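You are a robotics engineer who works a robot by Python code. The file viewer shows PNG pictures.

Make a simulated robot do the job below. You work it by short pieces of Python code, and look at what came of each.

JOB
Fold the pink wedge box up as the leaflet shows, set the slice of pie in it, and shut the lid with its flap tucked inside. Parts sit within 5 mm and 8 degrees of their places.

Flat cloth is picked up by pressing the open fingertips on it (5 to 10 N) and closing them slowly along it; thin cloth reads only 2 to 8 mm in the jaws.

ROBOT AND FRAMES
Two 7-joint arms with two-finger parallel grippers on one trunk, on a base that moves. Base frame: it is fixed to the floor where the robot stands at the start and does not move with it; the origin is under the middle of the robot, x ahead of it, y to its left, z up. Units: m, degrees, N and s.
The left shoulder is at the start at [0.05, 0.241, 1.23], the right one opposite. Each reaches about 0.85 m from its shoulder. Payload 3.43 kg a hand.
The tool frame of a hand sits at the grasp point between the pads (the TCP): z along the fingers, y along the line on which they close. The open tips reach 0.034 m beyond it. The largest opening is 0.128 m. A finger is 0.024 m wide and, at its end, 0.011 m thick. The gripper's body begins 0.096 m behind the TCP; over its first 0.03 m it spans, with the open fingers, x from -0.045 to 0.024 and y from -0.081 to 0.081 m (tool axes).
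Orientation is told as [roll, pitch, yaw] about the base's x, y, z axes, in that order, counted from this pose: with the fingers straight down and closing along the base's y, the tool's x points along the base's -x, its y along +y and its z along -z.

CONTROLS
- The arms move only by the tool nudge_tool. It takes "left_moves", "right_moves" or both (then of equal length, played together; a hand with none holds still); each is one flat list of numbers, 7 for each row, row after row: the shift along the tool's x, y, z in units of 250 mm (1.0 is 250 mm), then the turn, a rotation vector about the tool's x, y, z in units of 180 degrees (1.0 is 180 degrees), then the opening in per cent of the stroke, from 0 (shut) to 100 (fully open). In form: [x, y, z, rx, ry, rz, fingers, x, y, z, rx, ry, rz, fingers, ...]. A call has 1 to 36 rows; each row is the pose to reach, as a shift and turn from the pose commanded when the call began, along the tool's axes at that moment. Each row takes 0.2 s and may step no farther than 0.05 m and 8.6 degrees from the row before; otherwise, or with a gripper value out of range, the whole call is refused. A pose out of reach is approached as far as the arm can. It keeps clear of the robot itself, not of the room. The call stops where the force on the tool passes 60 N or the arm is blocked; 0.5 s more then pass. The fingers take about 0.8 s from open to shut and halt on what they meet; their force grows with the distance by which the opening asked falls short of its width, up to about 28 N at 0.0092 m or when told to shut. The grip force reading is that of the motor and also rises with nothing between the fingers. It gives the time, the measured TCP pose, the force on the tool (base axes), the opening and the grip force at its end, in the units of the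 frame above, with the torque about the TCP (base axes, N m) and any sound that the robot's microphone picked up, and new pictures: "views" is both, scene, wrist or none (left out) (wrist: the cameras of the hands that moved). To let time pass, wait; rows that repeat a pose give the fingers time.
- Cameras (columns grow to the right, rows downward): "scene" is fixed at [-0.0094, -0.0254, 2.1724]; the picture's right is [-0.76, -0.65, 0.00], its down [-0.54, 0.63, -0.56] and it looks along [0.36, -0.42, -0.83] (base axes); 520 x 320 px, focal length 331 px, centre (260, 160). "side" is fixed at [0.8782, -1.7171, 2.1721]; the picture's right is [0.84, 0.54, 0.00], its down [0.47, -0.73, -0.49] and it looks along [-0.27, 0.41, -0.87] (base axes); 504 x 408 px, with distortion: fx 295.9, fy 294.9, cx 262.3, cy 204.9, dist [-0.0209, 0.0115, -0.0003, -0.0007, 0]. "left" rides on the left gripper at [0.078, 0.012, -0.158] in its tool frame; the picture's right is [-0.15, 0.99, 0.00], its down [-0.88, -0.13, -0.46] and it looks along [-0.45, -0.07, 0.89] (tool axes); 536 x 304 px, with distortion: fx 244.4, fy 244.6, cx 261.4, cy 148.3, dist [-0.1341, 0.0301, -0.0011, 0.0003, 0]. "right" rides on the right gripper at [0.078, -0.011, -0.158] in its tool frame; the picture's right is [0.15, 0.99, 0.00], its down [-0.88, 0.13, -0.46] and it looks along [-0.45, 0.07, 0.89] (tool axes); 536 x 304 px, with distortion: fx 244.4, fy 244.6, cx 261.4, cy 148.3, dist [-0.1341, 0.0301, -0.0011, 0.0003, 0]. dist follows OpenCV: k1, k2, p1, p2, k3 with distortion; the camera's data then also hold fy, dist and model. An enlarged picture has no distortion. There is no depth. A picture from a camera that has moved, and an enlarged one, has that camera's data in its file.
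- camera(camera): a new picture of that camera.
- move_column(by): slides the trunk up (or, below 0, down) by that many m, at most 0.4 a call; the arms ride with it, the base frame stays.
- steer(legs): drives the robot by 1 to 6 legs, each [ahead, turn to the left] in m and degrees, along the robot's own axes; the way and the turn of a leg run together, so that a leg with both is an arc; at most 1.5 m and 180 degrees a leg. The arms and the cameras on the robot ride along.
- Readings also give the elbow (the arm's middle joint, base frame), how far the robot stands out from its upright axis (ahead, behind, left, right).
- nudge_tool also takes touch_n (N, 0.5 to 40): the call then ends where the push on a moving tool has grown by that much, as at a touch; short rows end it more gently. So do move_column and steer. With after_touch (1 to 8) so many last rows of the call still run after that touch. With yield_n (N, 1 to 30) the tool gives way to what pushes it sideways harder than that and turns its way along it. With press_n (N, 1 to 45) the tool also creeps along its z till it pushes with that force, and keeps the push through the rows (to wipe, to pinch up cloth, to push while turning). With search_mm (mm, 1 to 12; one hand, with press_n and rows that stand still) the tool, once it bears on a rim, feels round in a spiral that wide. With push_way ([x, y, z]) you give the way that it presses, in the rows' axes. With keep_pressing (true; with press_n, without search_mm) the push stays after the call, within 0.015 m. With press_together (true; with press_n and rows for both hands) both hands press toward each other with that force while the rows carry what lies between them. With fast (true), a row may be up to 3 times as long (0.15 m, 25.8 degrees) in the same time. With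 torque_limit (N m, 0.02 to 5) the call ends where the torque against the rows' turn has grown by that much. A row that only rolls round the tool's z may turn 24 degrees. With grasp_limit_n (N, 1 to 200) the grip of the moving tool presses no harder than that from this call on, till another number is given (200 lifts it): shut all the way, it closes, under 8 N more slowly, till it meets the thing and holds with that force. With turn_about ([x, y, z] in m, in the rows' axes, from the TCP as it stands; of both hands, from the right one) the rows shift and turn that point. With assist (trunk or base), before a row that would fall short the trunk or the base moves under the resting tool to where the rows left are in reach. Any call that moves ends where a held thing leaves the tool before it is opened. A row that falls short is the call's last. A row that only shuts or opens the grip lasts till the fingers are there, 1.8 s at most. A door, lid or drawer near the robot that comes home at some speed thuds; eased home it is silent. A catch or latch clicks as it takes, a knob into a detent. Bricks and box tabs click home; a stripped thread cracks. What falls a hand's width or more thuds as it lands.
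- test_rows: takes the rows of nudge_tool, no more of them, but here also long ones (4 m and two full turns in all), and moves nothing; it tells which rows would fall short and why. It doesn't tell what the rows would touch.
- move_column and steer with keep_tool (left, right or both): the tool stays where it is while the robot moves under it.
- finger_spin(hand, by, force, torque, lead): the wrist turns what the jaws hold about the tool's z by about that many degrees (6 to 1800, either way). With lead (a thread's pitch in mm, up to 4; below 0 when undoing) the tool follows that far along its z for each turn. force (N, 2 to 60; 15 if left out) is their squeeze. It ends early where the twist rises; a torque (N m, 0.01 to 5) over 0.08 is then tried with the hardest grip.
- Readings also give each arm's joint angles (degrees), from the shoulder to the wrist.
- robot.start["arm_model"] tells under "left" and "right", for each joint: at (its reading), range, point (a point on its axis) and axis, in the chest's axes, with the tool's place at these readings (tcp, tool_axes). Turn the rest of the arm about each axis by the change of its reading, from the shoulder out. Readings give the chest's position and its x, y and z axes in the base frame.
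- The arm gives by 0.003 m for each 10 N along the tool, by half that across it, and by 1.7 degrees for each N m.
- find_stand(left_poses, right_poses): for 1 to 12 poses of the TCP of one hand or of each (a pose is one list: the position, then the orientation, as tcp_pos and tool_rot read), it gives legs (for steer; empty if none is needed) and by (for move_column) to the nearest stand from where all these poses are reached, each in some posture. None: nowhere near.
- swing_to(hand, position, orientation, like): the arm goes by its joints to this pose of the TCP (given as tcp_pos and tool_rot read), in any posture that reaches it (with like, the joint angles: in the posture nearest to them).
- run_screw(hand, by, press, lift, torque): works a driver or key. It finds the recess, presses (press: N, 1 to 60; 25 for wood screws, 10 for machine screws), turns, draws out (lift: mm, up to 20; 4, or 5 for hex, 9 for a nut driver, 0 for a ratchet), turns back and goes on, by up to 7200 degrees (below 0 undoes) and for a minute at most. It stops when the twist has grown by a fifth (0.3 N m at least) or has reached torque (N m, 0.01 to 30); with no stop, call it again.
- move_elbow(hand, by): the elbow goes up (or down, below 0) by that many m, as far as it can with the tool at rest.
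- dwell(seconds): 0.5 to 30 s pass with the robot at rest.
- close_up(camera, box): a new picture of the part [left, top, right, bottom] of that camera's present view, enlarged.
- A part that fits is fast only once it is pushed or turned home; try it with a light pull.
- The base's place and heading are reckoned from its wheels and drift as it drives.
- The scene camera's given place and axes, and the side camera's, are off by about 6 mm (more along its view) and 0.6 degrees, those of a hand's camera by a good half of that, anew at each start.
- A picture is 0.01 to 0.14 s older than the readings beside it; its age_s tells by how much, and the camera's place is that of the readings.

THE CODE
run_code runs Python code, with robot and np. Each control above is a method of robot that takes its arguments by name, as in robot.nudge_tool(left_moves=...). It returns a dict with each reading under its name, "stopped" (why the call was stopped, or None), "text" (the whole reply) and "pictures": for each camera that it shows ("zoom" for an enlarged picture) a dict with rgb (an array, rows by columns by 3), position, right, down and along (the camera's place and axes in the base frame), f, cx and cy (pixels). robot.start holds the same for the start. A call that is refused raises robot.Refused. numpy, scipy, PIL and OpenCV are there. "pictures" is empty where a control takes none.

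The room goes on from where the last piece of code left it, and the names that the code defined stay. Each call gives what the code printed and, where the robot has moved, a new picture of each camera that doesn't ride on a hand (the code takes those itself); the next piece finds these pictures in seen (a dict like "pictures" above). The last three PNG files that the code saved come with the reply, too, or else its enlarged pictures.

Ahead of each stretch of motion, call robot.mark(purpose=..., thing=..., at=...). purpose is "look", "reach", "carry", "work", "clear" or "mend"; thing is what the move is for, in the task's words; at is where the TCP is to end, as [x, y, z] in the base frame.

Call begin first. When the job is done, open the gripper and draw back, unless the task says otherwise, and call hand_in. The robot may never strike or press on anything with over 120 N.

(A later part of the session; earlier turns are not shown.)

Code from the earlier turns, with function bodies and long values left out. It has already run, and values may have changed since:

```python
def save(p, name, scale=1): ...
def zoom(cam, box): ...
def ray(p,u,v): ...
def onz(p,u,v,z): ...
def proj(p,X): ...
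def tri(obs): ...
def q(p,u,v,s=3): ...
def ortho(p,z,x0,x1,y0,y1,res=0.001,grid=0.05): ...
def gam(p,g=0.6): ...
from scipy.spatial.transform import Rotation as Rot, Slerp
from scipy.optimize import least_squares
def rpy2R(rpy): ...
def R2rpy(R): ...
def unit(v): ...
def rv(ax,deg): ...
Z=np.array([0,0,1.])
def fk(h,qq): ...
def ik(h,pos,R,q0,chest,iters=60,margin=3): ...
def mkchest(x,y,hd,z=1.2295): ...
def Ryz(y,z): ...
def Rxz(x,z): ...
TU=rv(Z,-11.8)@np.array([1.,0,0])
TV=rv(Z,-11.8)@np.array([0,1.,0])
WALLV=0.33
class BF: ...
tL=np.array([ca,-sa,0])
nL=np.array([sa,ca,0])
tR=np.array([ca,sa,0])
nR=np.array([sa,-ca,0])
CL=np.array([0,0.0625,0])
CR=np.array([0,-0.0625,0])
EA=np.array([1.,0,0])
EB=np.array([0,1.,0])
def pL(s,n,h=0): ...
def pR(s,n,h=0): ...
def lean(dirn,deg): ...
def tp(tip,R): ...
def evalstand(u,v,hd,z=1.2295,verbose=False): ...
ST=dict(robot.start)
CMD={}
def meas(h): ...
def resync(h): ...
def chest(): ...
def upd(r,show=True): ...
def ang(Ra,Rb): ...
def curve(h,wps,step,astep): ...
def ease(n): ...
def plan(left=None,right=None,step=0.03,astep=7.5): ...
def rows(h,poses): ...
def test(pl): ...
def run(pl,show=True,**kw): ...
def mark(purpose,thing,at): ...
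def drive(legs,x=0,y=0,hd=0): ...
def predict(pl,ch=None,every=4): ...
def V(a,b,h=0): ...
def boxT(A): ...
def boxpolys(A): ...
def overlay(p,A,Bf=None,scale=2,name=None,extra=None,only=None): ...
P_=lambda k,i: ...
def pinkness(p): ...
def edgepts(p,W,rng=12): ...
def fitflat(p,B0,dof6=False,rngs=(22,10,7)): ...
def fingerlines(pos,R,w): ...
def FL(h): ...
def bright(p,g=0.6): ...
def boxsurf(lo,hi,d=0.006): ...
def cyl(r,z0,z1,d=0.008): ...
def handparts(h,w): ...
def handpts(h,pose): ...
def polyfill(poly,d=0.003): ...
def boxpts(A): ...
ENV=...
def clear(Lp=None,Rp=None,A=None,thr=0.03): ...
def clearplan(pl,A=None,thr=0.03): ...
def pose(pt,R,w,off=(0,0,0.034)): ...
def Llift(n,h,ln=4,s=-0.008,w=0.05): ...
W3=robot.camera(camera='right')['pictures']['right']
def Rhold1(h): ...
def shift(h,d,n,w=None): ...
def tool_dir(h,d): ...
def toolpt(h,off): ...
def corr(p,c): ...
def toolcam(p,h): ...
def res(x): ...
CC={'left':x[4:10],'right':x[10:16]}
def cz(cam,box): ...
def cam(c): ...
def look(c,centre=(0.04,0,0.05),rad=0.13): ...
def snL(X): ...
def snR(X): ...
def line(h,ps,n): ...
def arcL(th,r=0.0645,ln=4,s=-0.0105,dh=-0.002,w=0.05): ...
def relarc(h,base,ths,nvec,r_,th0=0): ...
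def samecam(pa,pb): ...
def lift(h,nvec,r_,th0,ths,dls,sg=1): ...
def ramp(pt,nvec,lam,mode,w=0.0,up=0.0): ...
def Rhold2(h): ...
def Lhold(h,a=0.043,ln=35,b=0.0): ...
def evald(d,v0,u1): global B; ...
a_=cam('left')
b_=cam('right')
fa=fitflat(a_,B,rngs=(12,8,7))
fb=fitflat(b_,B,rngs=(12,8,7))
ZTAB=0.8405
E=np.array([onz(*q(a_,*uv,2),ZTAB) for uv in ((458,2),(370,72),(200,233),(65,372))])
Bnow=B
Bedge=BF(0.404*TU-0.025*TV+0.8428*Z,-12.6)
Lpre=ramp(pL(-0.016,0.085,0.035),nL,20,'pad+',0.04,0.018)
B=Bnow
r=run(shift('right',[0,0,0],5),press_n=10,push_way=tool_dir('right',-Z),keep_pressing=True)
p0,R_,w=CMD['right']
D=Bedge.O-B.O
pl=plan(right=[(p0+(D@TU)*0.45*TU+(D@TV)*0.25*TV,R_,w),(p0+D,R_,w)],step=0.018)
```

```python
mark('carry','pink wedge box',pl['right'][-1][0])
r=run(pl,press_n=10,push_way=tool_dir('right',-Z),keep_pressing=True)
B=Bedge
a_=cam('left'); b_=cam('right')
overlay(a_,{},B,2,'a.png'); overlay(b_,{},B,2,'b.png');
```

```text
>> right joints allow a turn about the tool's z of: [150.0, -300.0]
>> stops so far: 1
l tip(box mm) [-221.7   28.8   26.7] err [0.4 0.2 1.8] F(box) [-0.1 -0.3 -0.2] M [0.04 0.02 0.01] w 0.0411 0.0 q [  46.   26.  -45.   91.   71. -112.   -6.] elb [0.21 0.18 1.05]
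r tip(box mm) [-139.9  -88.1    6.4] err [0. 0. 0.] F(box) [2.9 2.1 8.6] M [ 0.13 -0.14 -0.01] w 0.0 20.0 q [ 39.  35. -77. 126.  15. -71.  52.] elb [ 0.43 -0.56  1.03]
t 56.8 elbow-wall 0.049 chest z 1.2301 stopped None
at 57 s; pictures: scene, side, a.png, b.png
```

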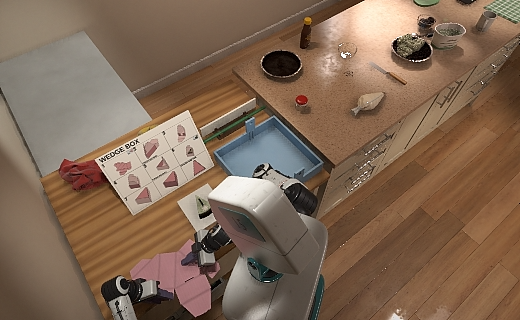

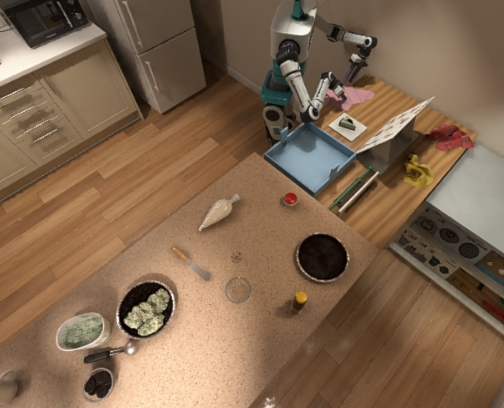

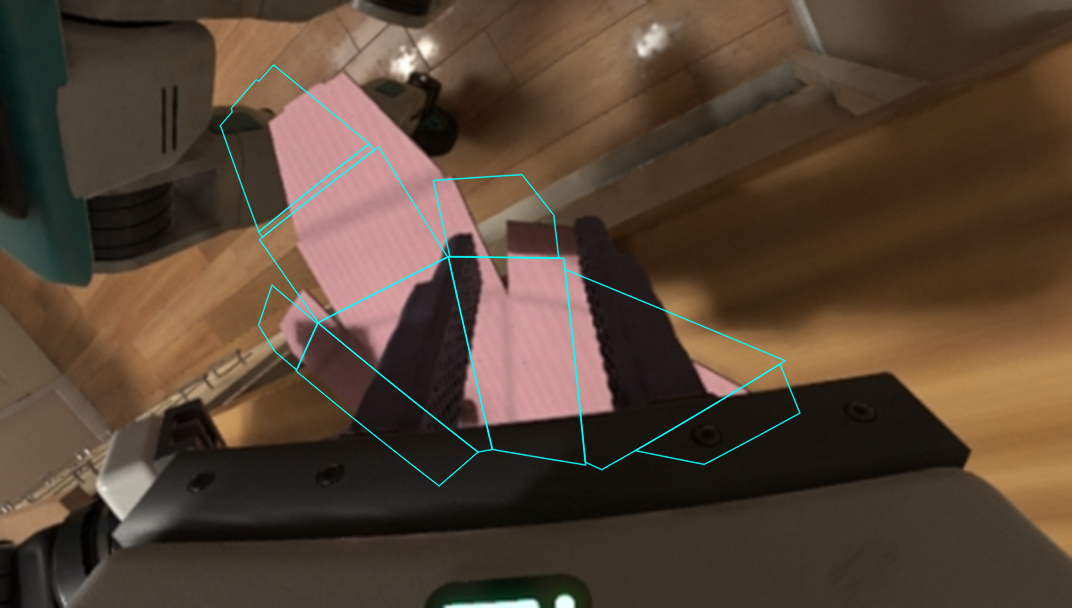

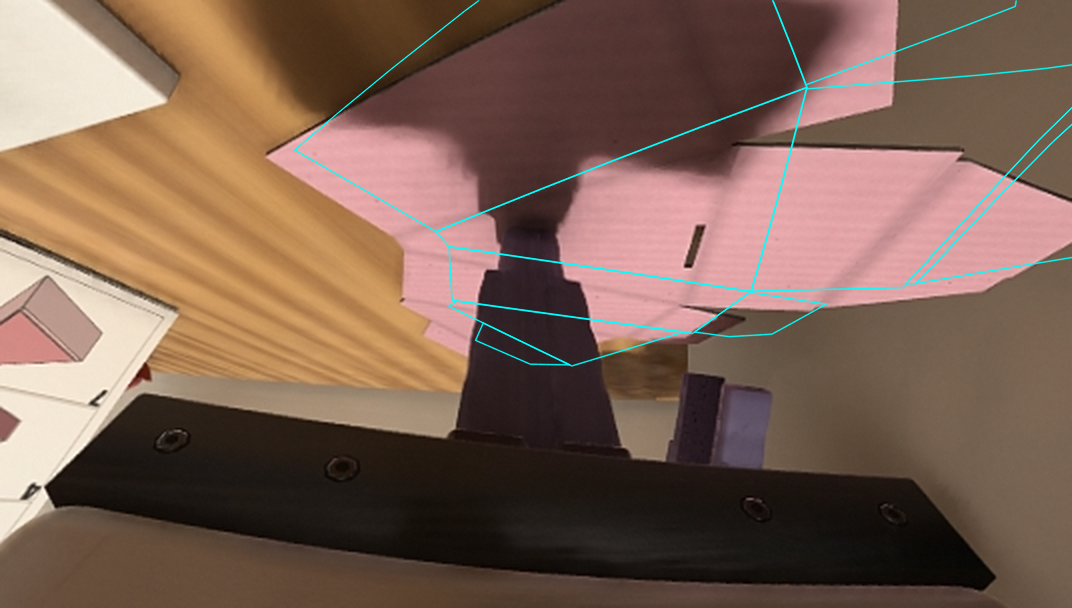

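```python
def fitpts(obs,A={},z=0.8428,B0=None,free=(),show=True):
    "obs: (picture,(u,v),scale,panel,flat point). Fits x,y,yaw (unless B0 fixed) and the free fold angles"
    def mk(x):
        Bx=BF([x[0],x[1],z],x[2]*100) if B0 is None else B0
        A2=dict(A); A2.update({k:v*100 for k,v in zip(free,x[3:])}); return Bx,A2
    def res(x):
        Bx,A2=mk(x); T=boxT(A2)
        return np.concatenate([(proj(p_,Bx.p(T[k][0]@np.array(X)+T[k][1]))[0]-q(p_,*uv,s)[1:])*np.linalg.norm(p_['position']-Bx.O)/p_['f']*1000 for p_,uv,s,k,X in obs])
    s=least_squares(res,np.r_[B.O[:2],B.yaw/100,[A.get(k,0)/100 for k in free]],x_scale=0.01)
    Bx,A2=mk(s.x)
    if show: print('O',Bx.O,'u,v',round(Bx.O@TU,4),round(Bx.O@TV,4),'yaw %.2f'%Bx.yaw,{k:round(A2[k],1) for k in free},'res mm',np.round(s.fun,1))
    return Bx,A2
B1,_=fitpts([(b_,(266,155),2,'wR',P_('wR',2)),(b_,(735,147),2,'base',CR),(b_,(963,151),2,'back',P_('back',2)),(b_,(401,299),2,'wL',P_('wL',2))])
B2,_=fitpts([(a_,(507,295),2,'base',CL),(a_,(345,72),2,'in',P_('in',1)),(a_,(269,123),2,'in',P_('in',6)),(a_,(508,221),2,'eL',P_('eL',4))])
fa=fitflat(a_,B2,rngs=(8,7)); fb=fitflat(b_,B1,rngs=(8,7))
s_=look('scene',V(0.03,0.03),0.2); fitflat(s_,B1)
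B=B1; print(B.inv(toolpt('right',(0.012,0,0.034))), snR(toolpt('right',(0.012,0,0.034))))
overlay(s_,{},B,3,'a.png');
```

```text
O [ 0.4186 -0.0925  0.8428] u,v 0.4287 -0.0049 yaw -20.30 {} res mm [-0.9  0.4 -0.3 -0.1  0.8  0.9  0.2  0.5]
O [ 0.4181 -0.0925  0.8428] u,v 0.4282 -0.0051 yaw -20.14 {} res mm [-0.1 -0.4  0.3  0.6  1.4 -0.2 -1.1 -0.3]
n 46 rms 0.45 O [ 0.418  -0.0889  0.847 ] yaw -20.06 tilt [0. 0.]
n 60 rms 0.35 O [ 0.4222 -0.0909  0.8399] yaw -19.88 tilt [0. 0.]
n 85 rms 0.46 O [ 0.4154 -0.0922  0.8489] yaw -19.95 tilt [0. 0.]
[ 0.0658 -0.0127 -0.0015] [ 80.2 -19.5  -1.5]
at 57 s; pictures: a.png
```

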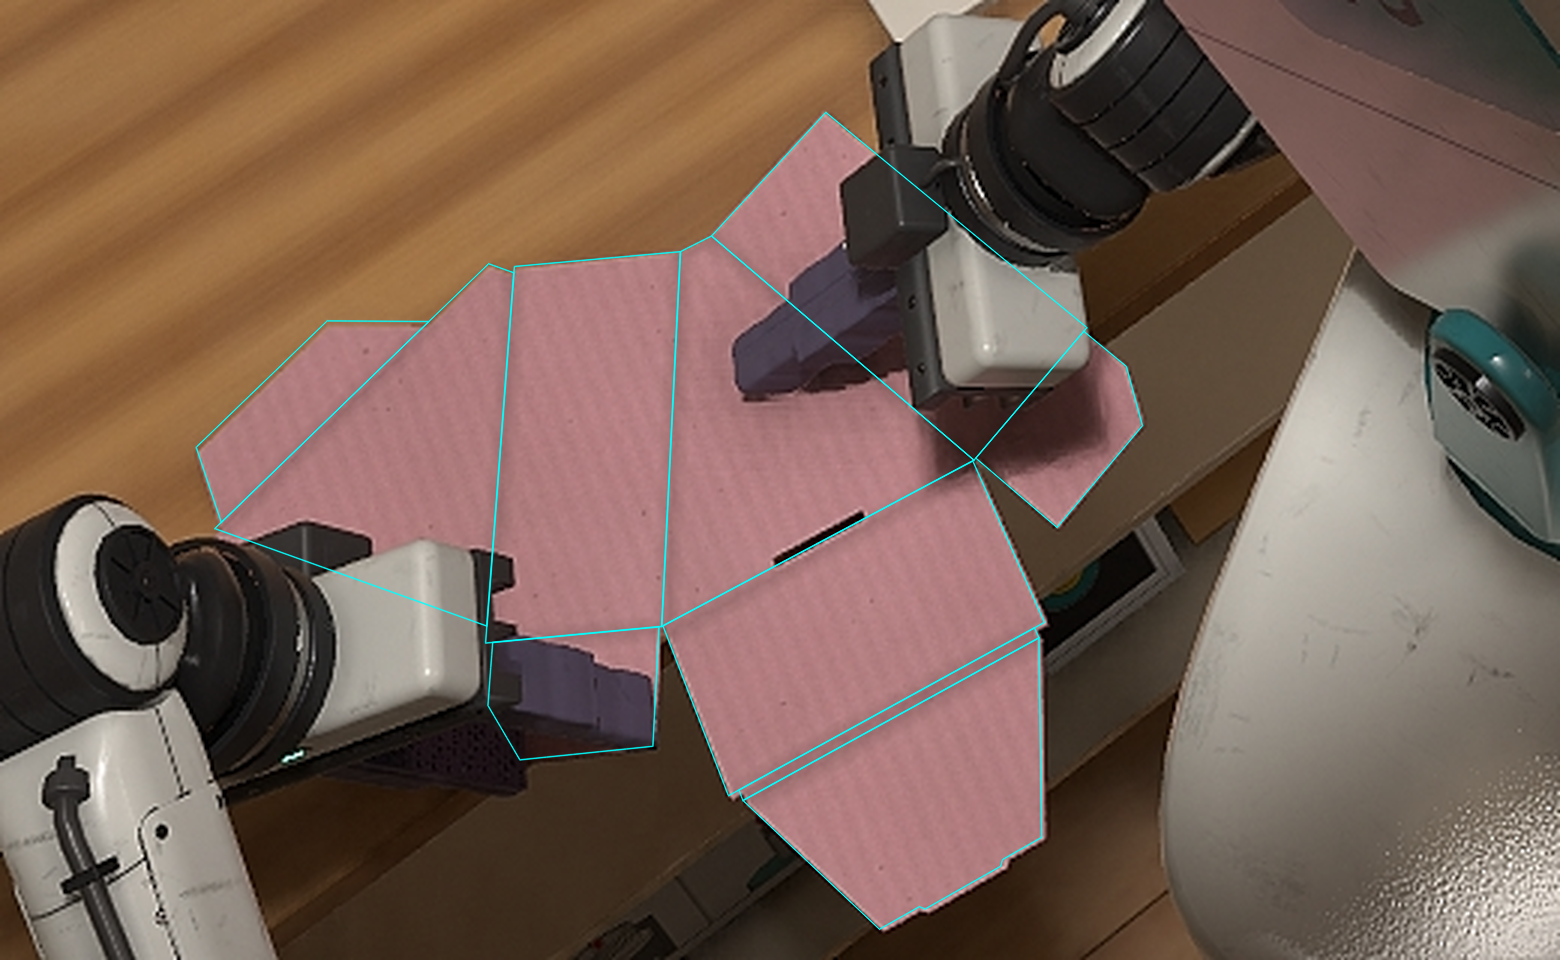

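```python
B=BF([0.4188,-0.0918,0.8425],-20.05)
def Lhold1(h): return pose(pL(0.064,-0.006,h),Ryz(nL,lean(-tL,18)),0.041,(0.012,0,0.034))
Bn=B; Bnext=BF(B.O-0.021*TU,B.yaw)
B=Bnext; Rpre=ramp(pR(-0.004,0.08,0.045),nR,28,'x-',0.0,0.02); B=Bn
p0,R_,w=CMD['right']; l0=CMD['left']
pl=plan(left=[(l0[0]+0.012*Z+0.02*TU,l0[1],l0[2]),Lhold1(0.004)],right=[(p0+0.02*Z-0.008*B.d(nL),R_,0.0),Rpre]); test(pl); predict(pl); clearplan(pl,{},0.04)
```

```text
every row is in reach 9 rows
left 3 [  48.   24.  -46.   92.   66. -107.   -7.] [0.221 0.173 1.047] wall 0.055 err 0.0000
left 7 [ 42.  21. -53. 104.  50. -94.  -2.] [0.209 0.152 1.019] wall 0.079 err 0.0000
left 8 [ 41.  20. -54. 105.  48. -92.  -2.] [0.208 0.148 1.015] wall 0.083 err 0.0000
right 3 [ 45.  44. -78. 133.  30. -68.  38.] [ 0.438 -0.591  1.064] wall 0.759 err 0.0000
right 7 [ 51.  57. -83. 140.  51. -62.  12.] [ 0.432 -0.646  1.114] wall 0.814 err 0.0000
right 8 [ 51.  58. -83. 141.  52. -61.   9.] [ 0.43  -0.651  1.119] wall 0.819 err 0.0000
{'Lf+-table': (6, 8), 'Lf+-wL': (4, 8), 'Lf+-eL': (19, 0), 'Lf+-lid': (24, 5), 'Lf--table': (6, 8), 'Lf--eL': (35, 4), 'Rf+-table': (12, 0), 'Rf+-base': (10, 0), 'Rf+-wR': (17, 4), 'Rf+-wL': (38, 0), 'Rf--table': (12, 0), 'Rf--base': (10, 0), 'Rf--wR': (13, 0), 'Rf--wL': (37, 0), 'Lf--base': (4, 8), 'Lf--wL': (21, 6), 'Lf--back': (35, 5), 'Rf+-eR': (17, 6), 'Rf+-back': (36, 4), 'Rf--eR': (17, 6), 'Lf+-base': (15, 8), 'Lf--wR': (28, 8)}
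at 57 s; pictures: scene, side
```

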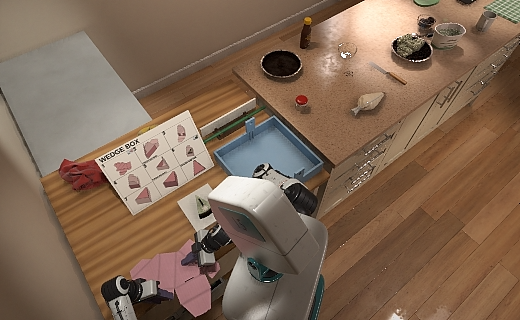

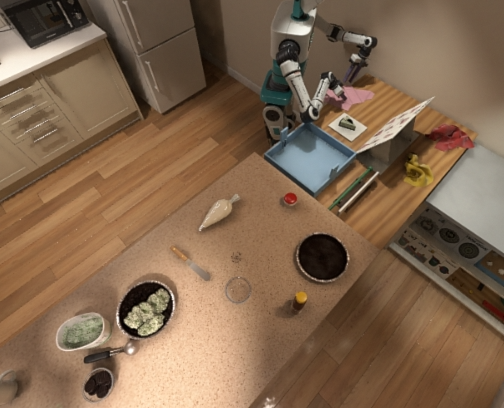

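```python
B=Bnext; Rpre=ramp(pR(-0.004,0.076,0.038),nR,25,'x-',0.0,0.02); B=Bn
pl=plan(left=[(l0[0]+0.012*Z+0.02*TU,l0[1],l0[2]),Lhold1(0.003)],right=[(p0+0.02*Z-0.008*B.d(nL),R_,0.0),Rpre])
mark('reach','pink wedge box',Lhold1(0)[0])
r=run(pl,show=False)
r=run(shift('left',[0,0,0],5),press_n=13,push_way=tool_dir('left',-Z),keep_pressing=True)
p0,R_,w=CMD['left']
pl=plan(left=[(p0-0.022*TU,R_,w)],step=0.007)
mark('carry','pink wedge box',pl['left'][-1][0])
r=run(pl,press_n=13,push_way=tool_dir('left',-Z),keep_pressing=True)
B=Bnext
a_=cam('left'); b_=cam('right')
fa=fitflat(a_,B,rngs=(14,8,7)); fb=fitflat(b_,B,rngs=(14,8,7))
overlay(a_,{},B,2,'a.png'); overlay(b_,{},B,2,'b.png');
```

```text
>> left joints allow a turn about the tool's z of: [190.0, -190.0]
>> stops so far: 1
l tip(box mm) [65.3 27.   3.3] err [0. 0. 0.] F(box) [-3.4  1.6 14.6] M [-0.02  0.15  0.02] w 0.0411 0.1 q [ 46.  24. -62. 105.  52. -87.   2.] elb [0.22 0.17 1.03]
r tip(box mm) [   5.4 -141.8   10.9] err [-1.8 -1.9 -3.8] F(box) [-0.2  0.5  0.6] M [-0.02 -0.02 -0.02] w 0.0 20.4 q [ 50.  54. -82. 139.  53. -67.  10.] elb [ 0.44 -0.63  1.11]
t 60.2 elbow-wall 0.063 chest z 1.2293 stopped None
>> left joints allow a turn about the tool's z of: [190.0, -190.0]
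>> stops so far: 1
l tip(box mm) [48.7 22.9  3. ] err [0. 0. 0.] F(box) [ 5.1  1.4 13.7] M [-0.1  -0.15  0.03] w 0.0409 0.0 q [ 44.  27. -61. 110.  51. -86.   4.] elb [0.2  0.18 1.03]
r tip(box mm) [   5.6 -142.1   10.9] err [-1.7 -2.2 -3.8] F(box) [-0.2  0.2 -0.2] M [-0.02 -0.03  0.  ] w 0.0 20.4 q [ 50.  54. -82. 139.  53. -67.  10.] elb [ 0.44 -0.63  1.11]
t 61.5 elbow-wall 0.053 chest z 1.2297 stopped None
n 90 rms 0.54 O [ 0.3976 -0.0908  0.8438] yaw -20.01 tilt [0. 0.]
n 61 rms 0.47 O [ 0.4031 -0.0849  0.8374] yaw -20.23 tilt [0. 0.]
at 62 s; pictures: scene, side, a.png, b.png
```

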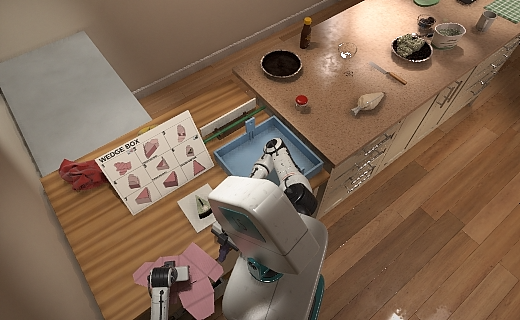

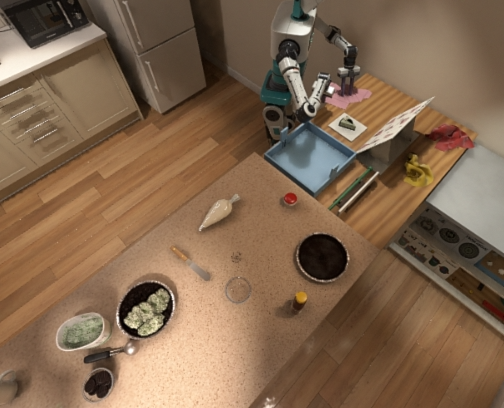

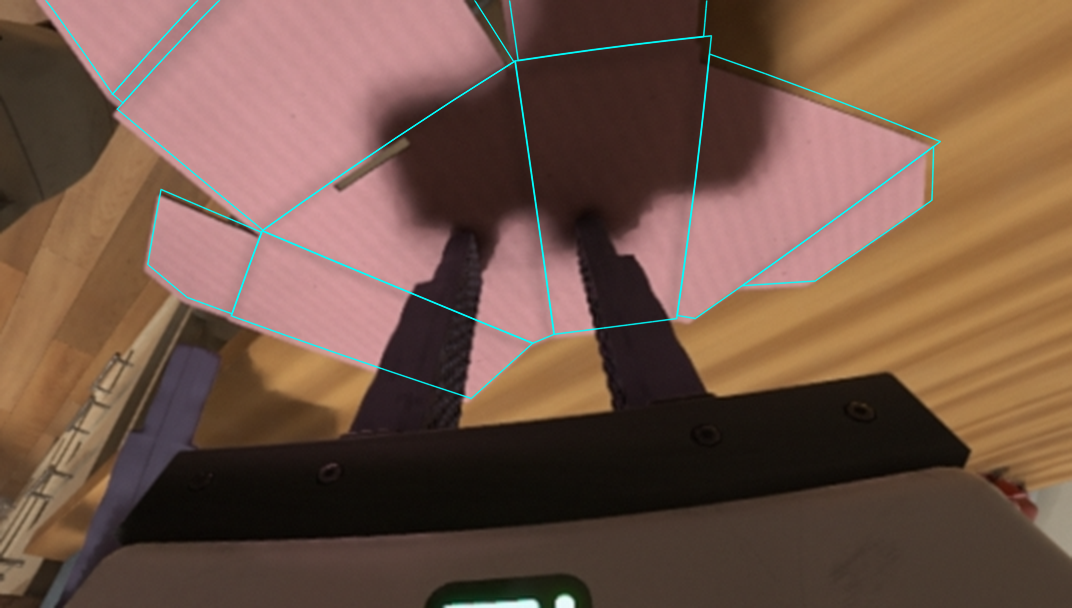

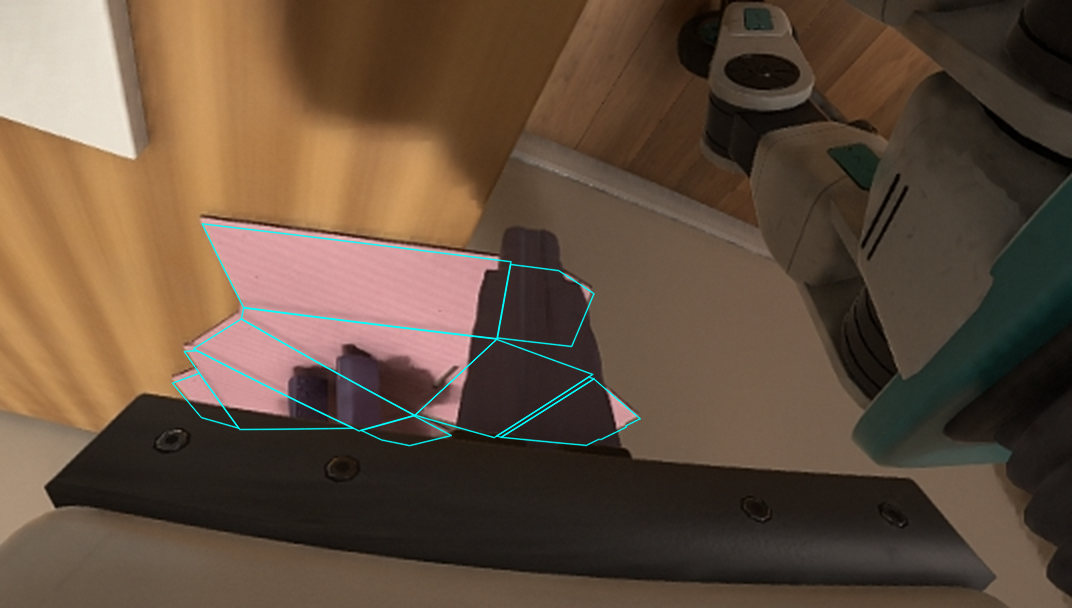

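```python
def fit3(datas,B0,z=0.8425):
    def res(x):
        Bx=BF([x[0],x[1],z],x[2]*100)
        return np.concatenate([((proj(p_,Bx.p(X))-U)*N).sum(1) for p_,X,U,N in datas])
    s=least_squares(res,np.r_[B0.O[:2],B0.yaw/100],x_scale=0.001,loss='soft_l1'); Bx=BF([s.x[0],s.x[1],z],s.x[2]*100)
    print('fit',Bx.O,round(Bx.yaw,2),'u,v',round(Bx.O@TU,4),round(Bx.O@TV,4)); return Bx
fit3([fa[1]],B); fit3([fb[1]],B); B=fit3([fa[1],fb[1]],B)
print(np.array([onz(*q(b_,*uv,2),ZTAB) for uv in ((585,2),(512,152),(468,245))])@TU)
ENV['tabletop']=boxsurf([0.4355,-0.45,0.80],[0.56,0.25,ZTAB],0.003)@np.stack([TU,TV,Z])
def wallpt(pf,s,r_,th): t=np.radians(th); return pf(s,r_*np.cos(t),r_*np.sin(t))
def Rr(th,up,s=0.0,r_=0.0635,lam=25): return ramp(wallpt(pR,s,r_,th),nR,lam,'x-',0.0,up)
down=[ramp(pR(0,0.078,0.022),nR,25,'x-',0,0.02),ramp(pR(0,0.072,0.008),nR,25,'x-',0,0.02),ramp(pR(0,0.067,0.0),nR,25,'x-',0,0.021)]
ths=[0,7,15,24,33,42,51,60]; ups=[0.021,0.020,0.019,0.017,0.016,0.015,0.015,0.015]
pl={'right':down+[Rr(t,u,0.0+max(0,t-20)/40*0.025) for t,u in zip(ths,ups)]}
test(pl); predict(pl,every=3); clearplan(pl,[{}]*3+[dict(wR=t) for t in ths],0.025)
print(clear(CMD['left'],Rr(115,0,0.03,0.049,25),dict(wR=115)))
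```

```text
fit [ 0.3983 -0.0918  0.8425] -19.78 u,v 0.4086 -0.0084
fit [ 0.3997 -0.0904  0.8425] -20.76 u,v 0.4097 -0.0068
fit [ 0.3984 -0.0916  0.8425] -19.87 u,v 0.4087 -0.0081
[0.4372 0.4364 0.4355]
every row is in reach 11 rows
right 2 [ 47.  52. -85. 134.  47. -63.   9.] [ 0.431 -0.629  1.09 ] wall 0.798 err 0.0000
right 5 [ 49.  51. -83. 136.  50. -65.  10.] [ 0.437 -0.625  1.094] wall 0.792 err 0.0000
right 8 [ 54.  49. -80. 135.  56. -69.  10.] [ 0.451 -0.611  1.103] wall 0.776 err 0.0000
right 10 [ 56.  46. -79. 133.  59. -71.  10.] [ 0.462 -0.595  1.105] wall 0.758 err 0.0000
{'Lf+-table': (1, 0), 'Lf+-tabletop': (1, 0), 'Lf+-base': (17, 0), 'Lf+-wL': (0, 0), 'Lf--table': (1, 0), 'Lf--tabletop': (1, 0), 'Lf--base': (1, 0), 'Lf--wL': (24, 0), 'Rf+-table': (-27, 2), 'Rf+-tabletop': (11, 0), 'Rf+-wR': (0, 5), 'Rf+-eR': (1, 7), 'Rf--table': (-27, 2), 'Rf--tabletop': (1, 0), 'Rf--wR': (0, 5), 'Rf--eR': (2, 3)}
{'Lf+-table': 1, 'Lf+-tabletop': 1, 'Lf+-base': 17, 'Lf+-wL': 0, 'Lf--table': 1, 'Lf--tabletop': 1, 'Lf--base': 1, 'Lf--wR': 9, 'Lf--wL': 24, 'Rf+-wR': 0, 'Rf+-eR': 19, 'Rf--wR': 0, 'Lf--Rf-': 30}
at 62 s; pictures: scene, side
```

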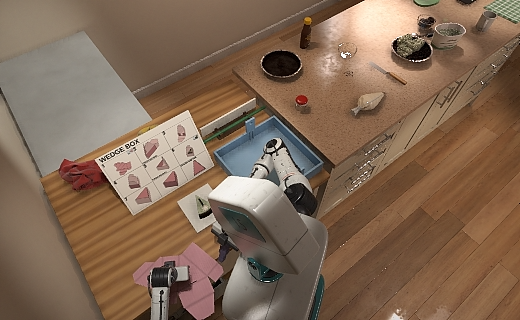

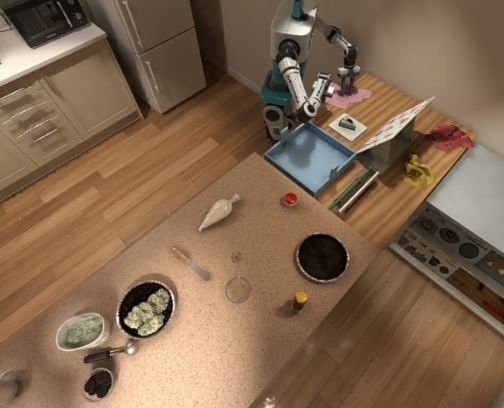

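```python
down=[ramp(pR(-0.006,0.076,0.022),nR,25,'x-',0,0.02),ramp(pR(-0.006,0.072,0.008),nR,25,'x-',0,0.02),ramp(pR(-0.005,0.067,0.0),nR,25,'x-',0,0.021)]
pl={'right':down+[Rr(t,u,-0.004+max(0,t-20)/40*0.025) for t,u in zip(ths,ups)]}
mark('work','right side wall of the box',pl['right'][-1][0])
r=run(pl,touch_n=7)
def views(A,c=(0.04,0,0.04),rad=0.15,cams=('left','right','scene')):
    global IM
    IM={}
    for c_,nm in zip(cams,'abc'):
        IM[c_]=look(c_,c,rad); overlay(bright(IM[c_],0.8),A,B,2,nm+'.png')
views(dict(wR=60))
```

```text
>> right joints allow a turn about the tool's z of: [210.0, -230.0]
>> stops so far: 1
>> stopped in row 9 (right hand): the force on the tool changed by as much as was asked; the commanded pose now lies on the row's line, as far along as the tool got
l tip(box mm) [67.1 29.6  2.9] err [-0.7  0.4  0. ] F(box) [ 5.   1.3 14.9] M [-0.12 -0.08  0.14] w 0.0409 0.0 q [ 44.  27. -61. 110.  51. -87.   4.] elb [0.2  0.18 1.03]
r tip(box mm) [  21.2 -122.7    6. ] err [0. 0. 0.] F(box) [-1.1 -2.2  0.4] M [-0.06 -0.01  0.03] w 0.0 20.3 q [ 52.  51. -83. 137.  54. -67.  11.] elb [ 0.44 -0.62  1.1 ]
t 65.8 elbow-wall 0.053 chest z 1.2294 stopped stopped in row 9 (right hand): the force on the tool changed by as much as was asked; the commanded pose now lies on the row's line, as far along as the tool got
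at 66 s; pictures: scene, side, a.png, b.png, c.png
```

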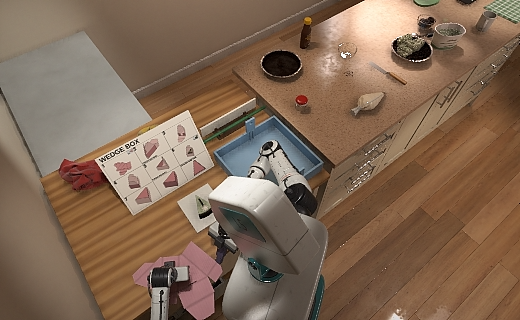

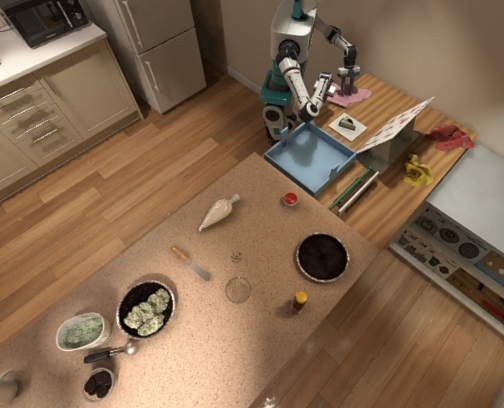

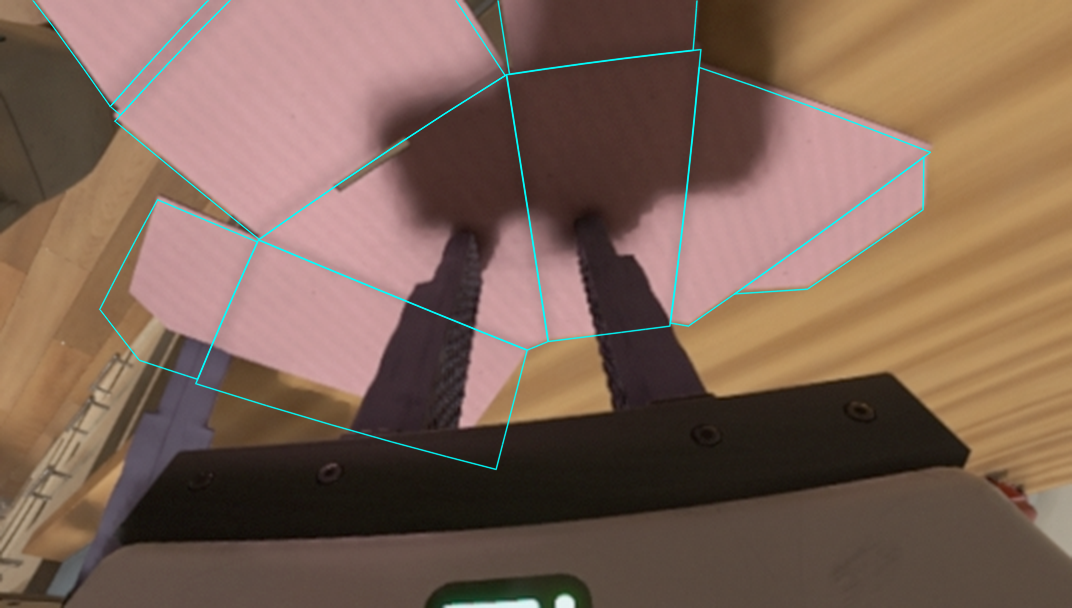

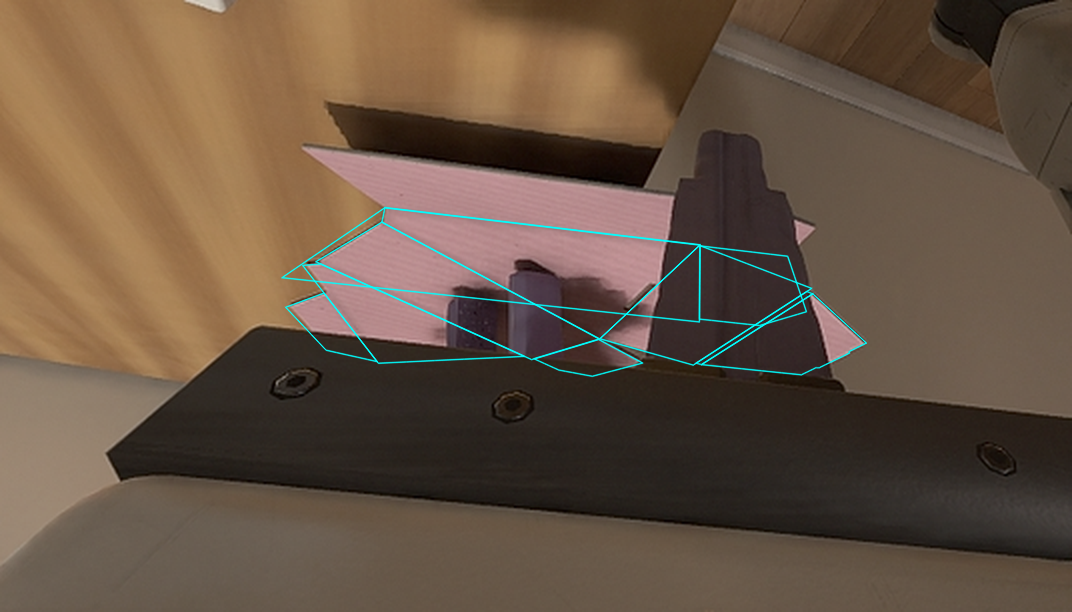

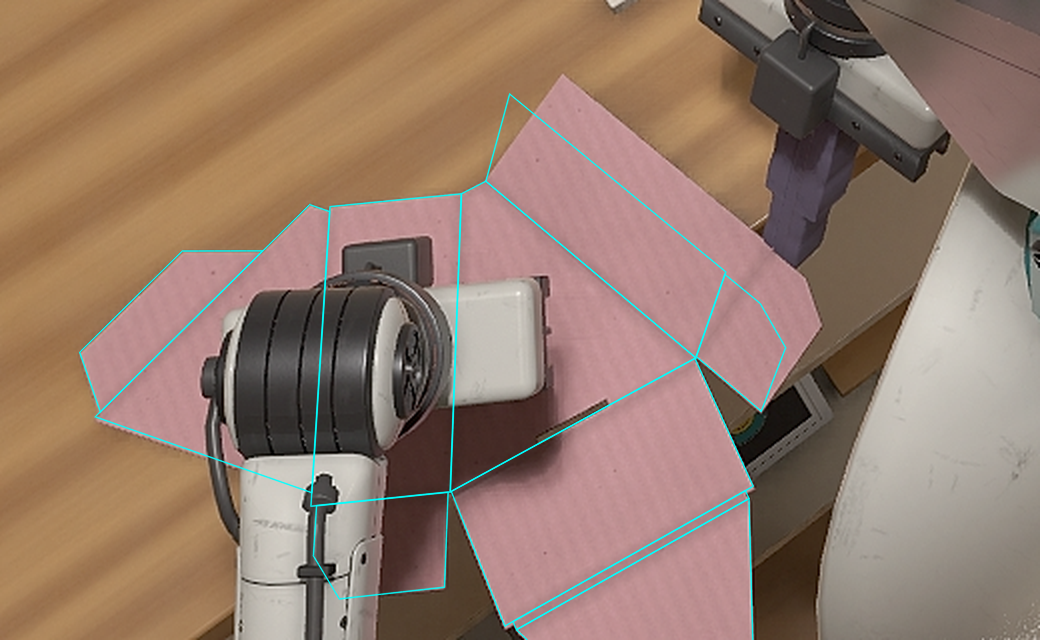

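```python
_,A=fitpts([(IM['right'],(303,146),2,'wR',P_('wR',2)),(IM['scene'],(562,74),2,'wR',P_('wR',2)),(IM['left'],(130,291),2,'eR',P_('eR',2))],dict(wR=25),B0=B,free=('wR',))
th0=A['wR']; e_=B.p(wallpt(pR,0,0.0635,th0)); p_,R_=meas('right'); print('edge in tool',R_.T@(e_-p_))
p0,R_,w=CMD['right']; t0=np.radians(th0); out=[]
for i,t in enumerate(np.linspace(th0,62,7)[1:]):
    tt=np.radians(t); f=(i+1)/6
    out.append((p0+B.d(nR)*0.0635*(np.cos(tt)-np.cos(t0))+Z*(0.0635*(np.sin(tt)-np.sin(t0))+0.002*min(1,2*f))+B.d(tR)*0.012*max(0,2*f-1),R_,w))
mark('work','right side wall of the box',out[-1][0])
r=run({'right':out},touch_n=7); views(dict(wR=60))
```

```text
O [ 0.3984 -0.0916  0.8425] u,v 0.4087 -0.0081 yaw -19.87 {'wR': np.float64(18.6)} res mm [-3.3 -1.4  0.5 -0.5 -0.2  0.6]
edge in tool [-0.009  -0.0043  0.0224]
>> right joints allow a turn about the tool's z of: [190.0, -230.0]
>> stops so far: 1
>> stopped in row 6 (right hand): the force on the tool changed by as much as was asked; the commanded pose now lies on the row's line, as far along as the tool got
l tip(box mm) [67.1 30.1  2.9] err [-0.5  0.9  0. ] F(box) [ 3.3  2.7 13. ] M [-0.09 -0.08  0.02] w 0.0405 0.1 q [ 44.  27. -61. 110.  51. -87.   4.] elb [0.2  0.18 1.03]
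r tip(box mm) [ 17.1 -96.1  41.1] err [0. 0. 0.] F(box) [ 0.1  0.6 -0.4] M [-0.   -0.02  0.04] w 0.0 20.2 q [ 57.  45. -80. 136.  60. -73.  13.] elb [ 0.47 -0.59  1.1 ]
t 68.5 elbow-wall 0.053 chest z 1.2294 stopped stopped in row 6 (right hand): the force on the tool changed by as much as was asked; the commanded pose now lies on the row's line, as far along as the tool got
at 68 s; pictures: scene, side, a.png, b.png, c.png
```

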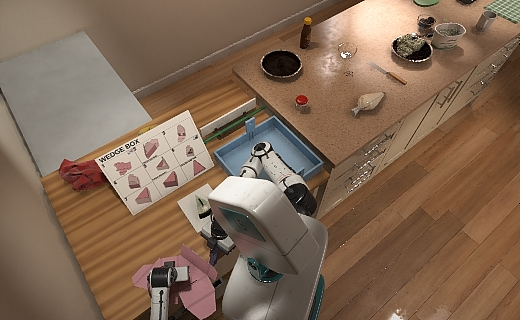

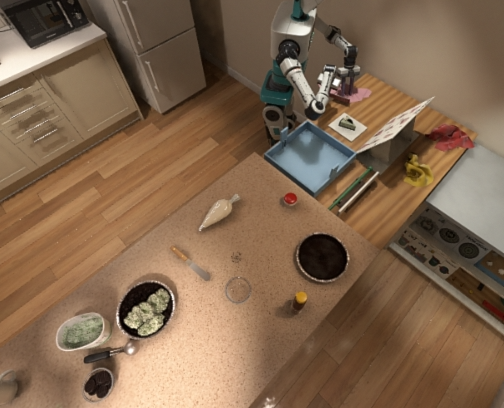

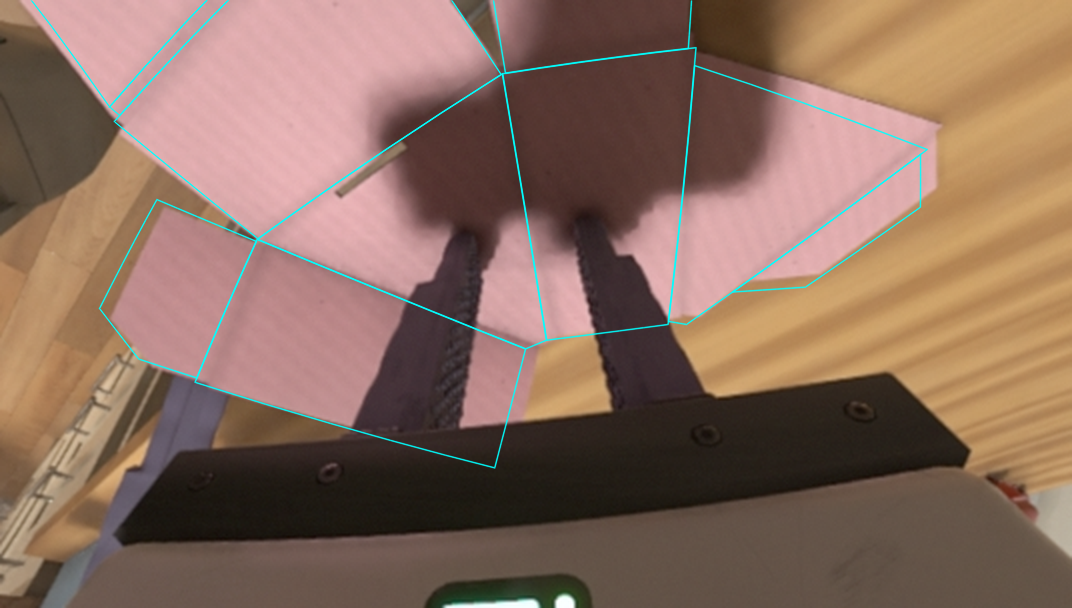

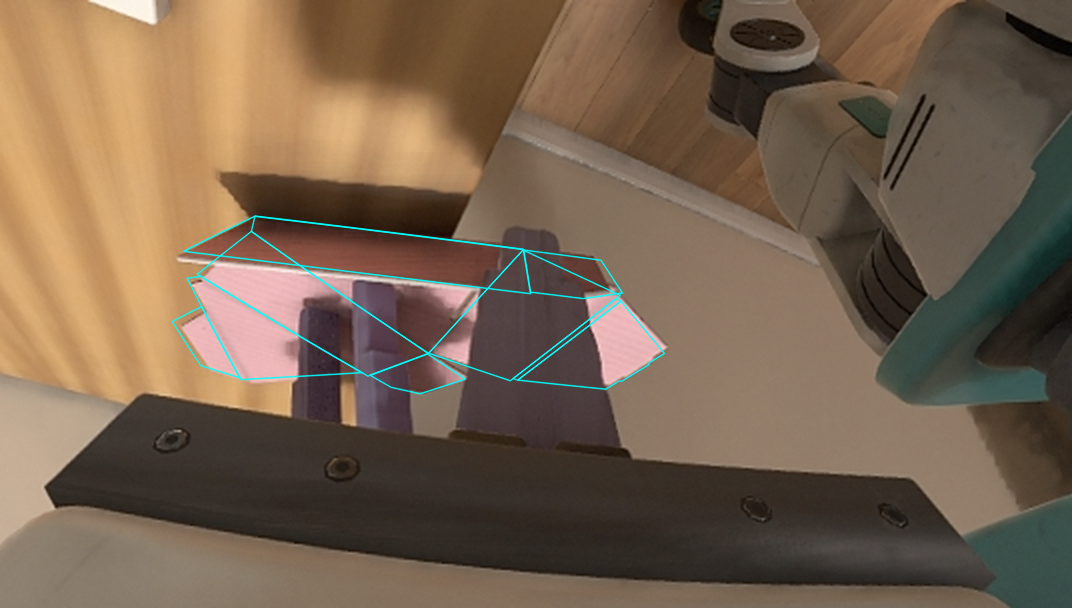

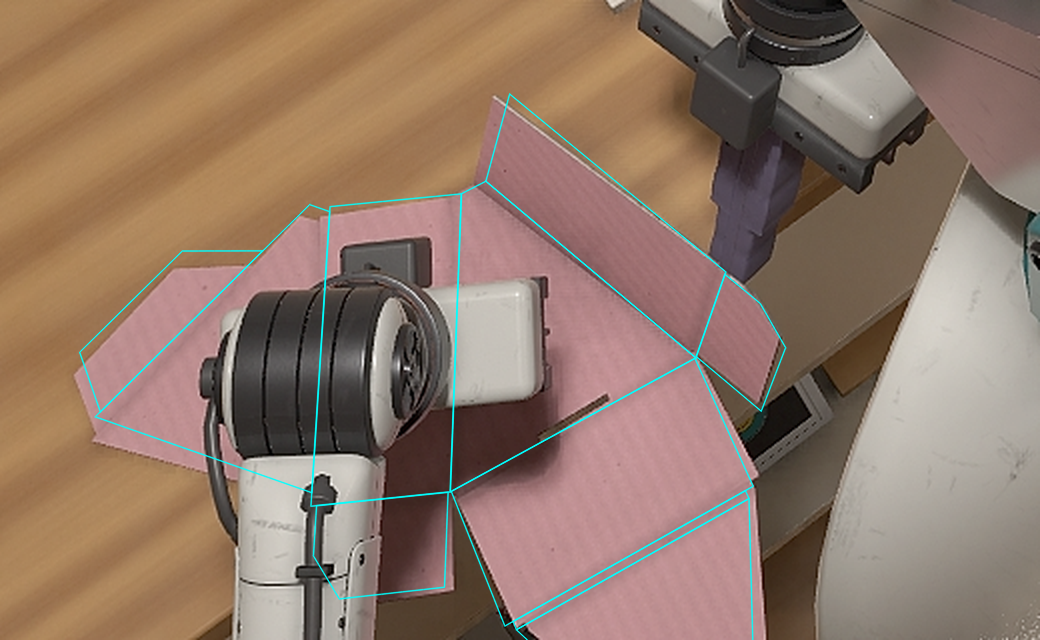

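```python
B,A=fitpts([(IM['right'],(179,258),2,'wR',P_('wR',2)),(IM['scene'],(494,98),2,'wR',P_('wR',2)),(IM['scene'],(93,441),2,'lid',P_('lid',3)),(IM['scene'],(178,268),2,'flap',P_('flap',2)),(IM['scene'],(757,477),2,'back',P_('back',2)),(IM['left'],(941,125),2,'lid',P_('lid',3)),(IM['left'],(937,188),2,'flap',P_('flap',3)),(IM['left'],(121,131),2,'back',P_('back',2))],dict(wR=60),z=0.8425,free=('wR',))
pl=plan(right=[Rr(50,0.014,0.004),Rr(42,0.014,0.02),Rr(42,0.014,0.045)],step=0.012)
mark('reach','right side wall of the box',pl['right'][-1][0])
r=run(pl); views(dict(wR=50))
```

```text
O [ 0.3982 -0.0919  0.8425] u,v 0.4086 -0.0086 yaw -17.22 {'wR': np.float64(60.3)} res mm [ 0.1  0.6  0.9 -0.3 -0.9 -0.9 -3.2  0.8 -0.1 -0.4 -1.1  0.4 -1.3 -0.6 -1.9  0.4]
>> right joints allow a turn about the tool's z of: [210.0, -180.0]
>> stops so far: 1
l tip(box mm) [68.7 30.   2.3] err [ 0.5  3.1 -0.6] F(box) [ 3.8  4.  12.4] M [-0.04 -0.02  0.02] w 0.04 0.2 q [ 44.  27. -61. 110.  51. -87.   4.] elb [0.2  0.18 1.03]
r tip(box mm) [ 60.9 -92.   24.9] err [-0.8  0.6  0.2] F(box) [-0.5 -0.1 -0.1] M [-0.01  0.01 -0.02] w 0.0 20.7 q [ 56.  50. -79. 129.  64. -66.  -0.] elb [ 0.46 -0.61  1.11]
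t 70.2 elbow-wall 0.052 chest z 1.2293 stopped None
at 70 s; pictures: scene, side, a.png, b.png, c.png
```

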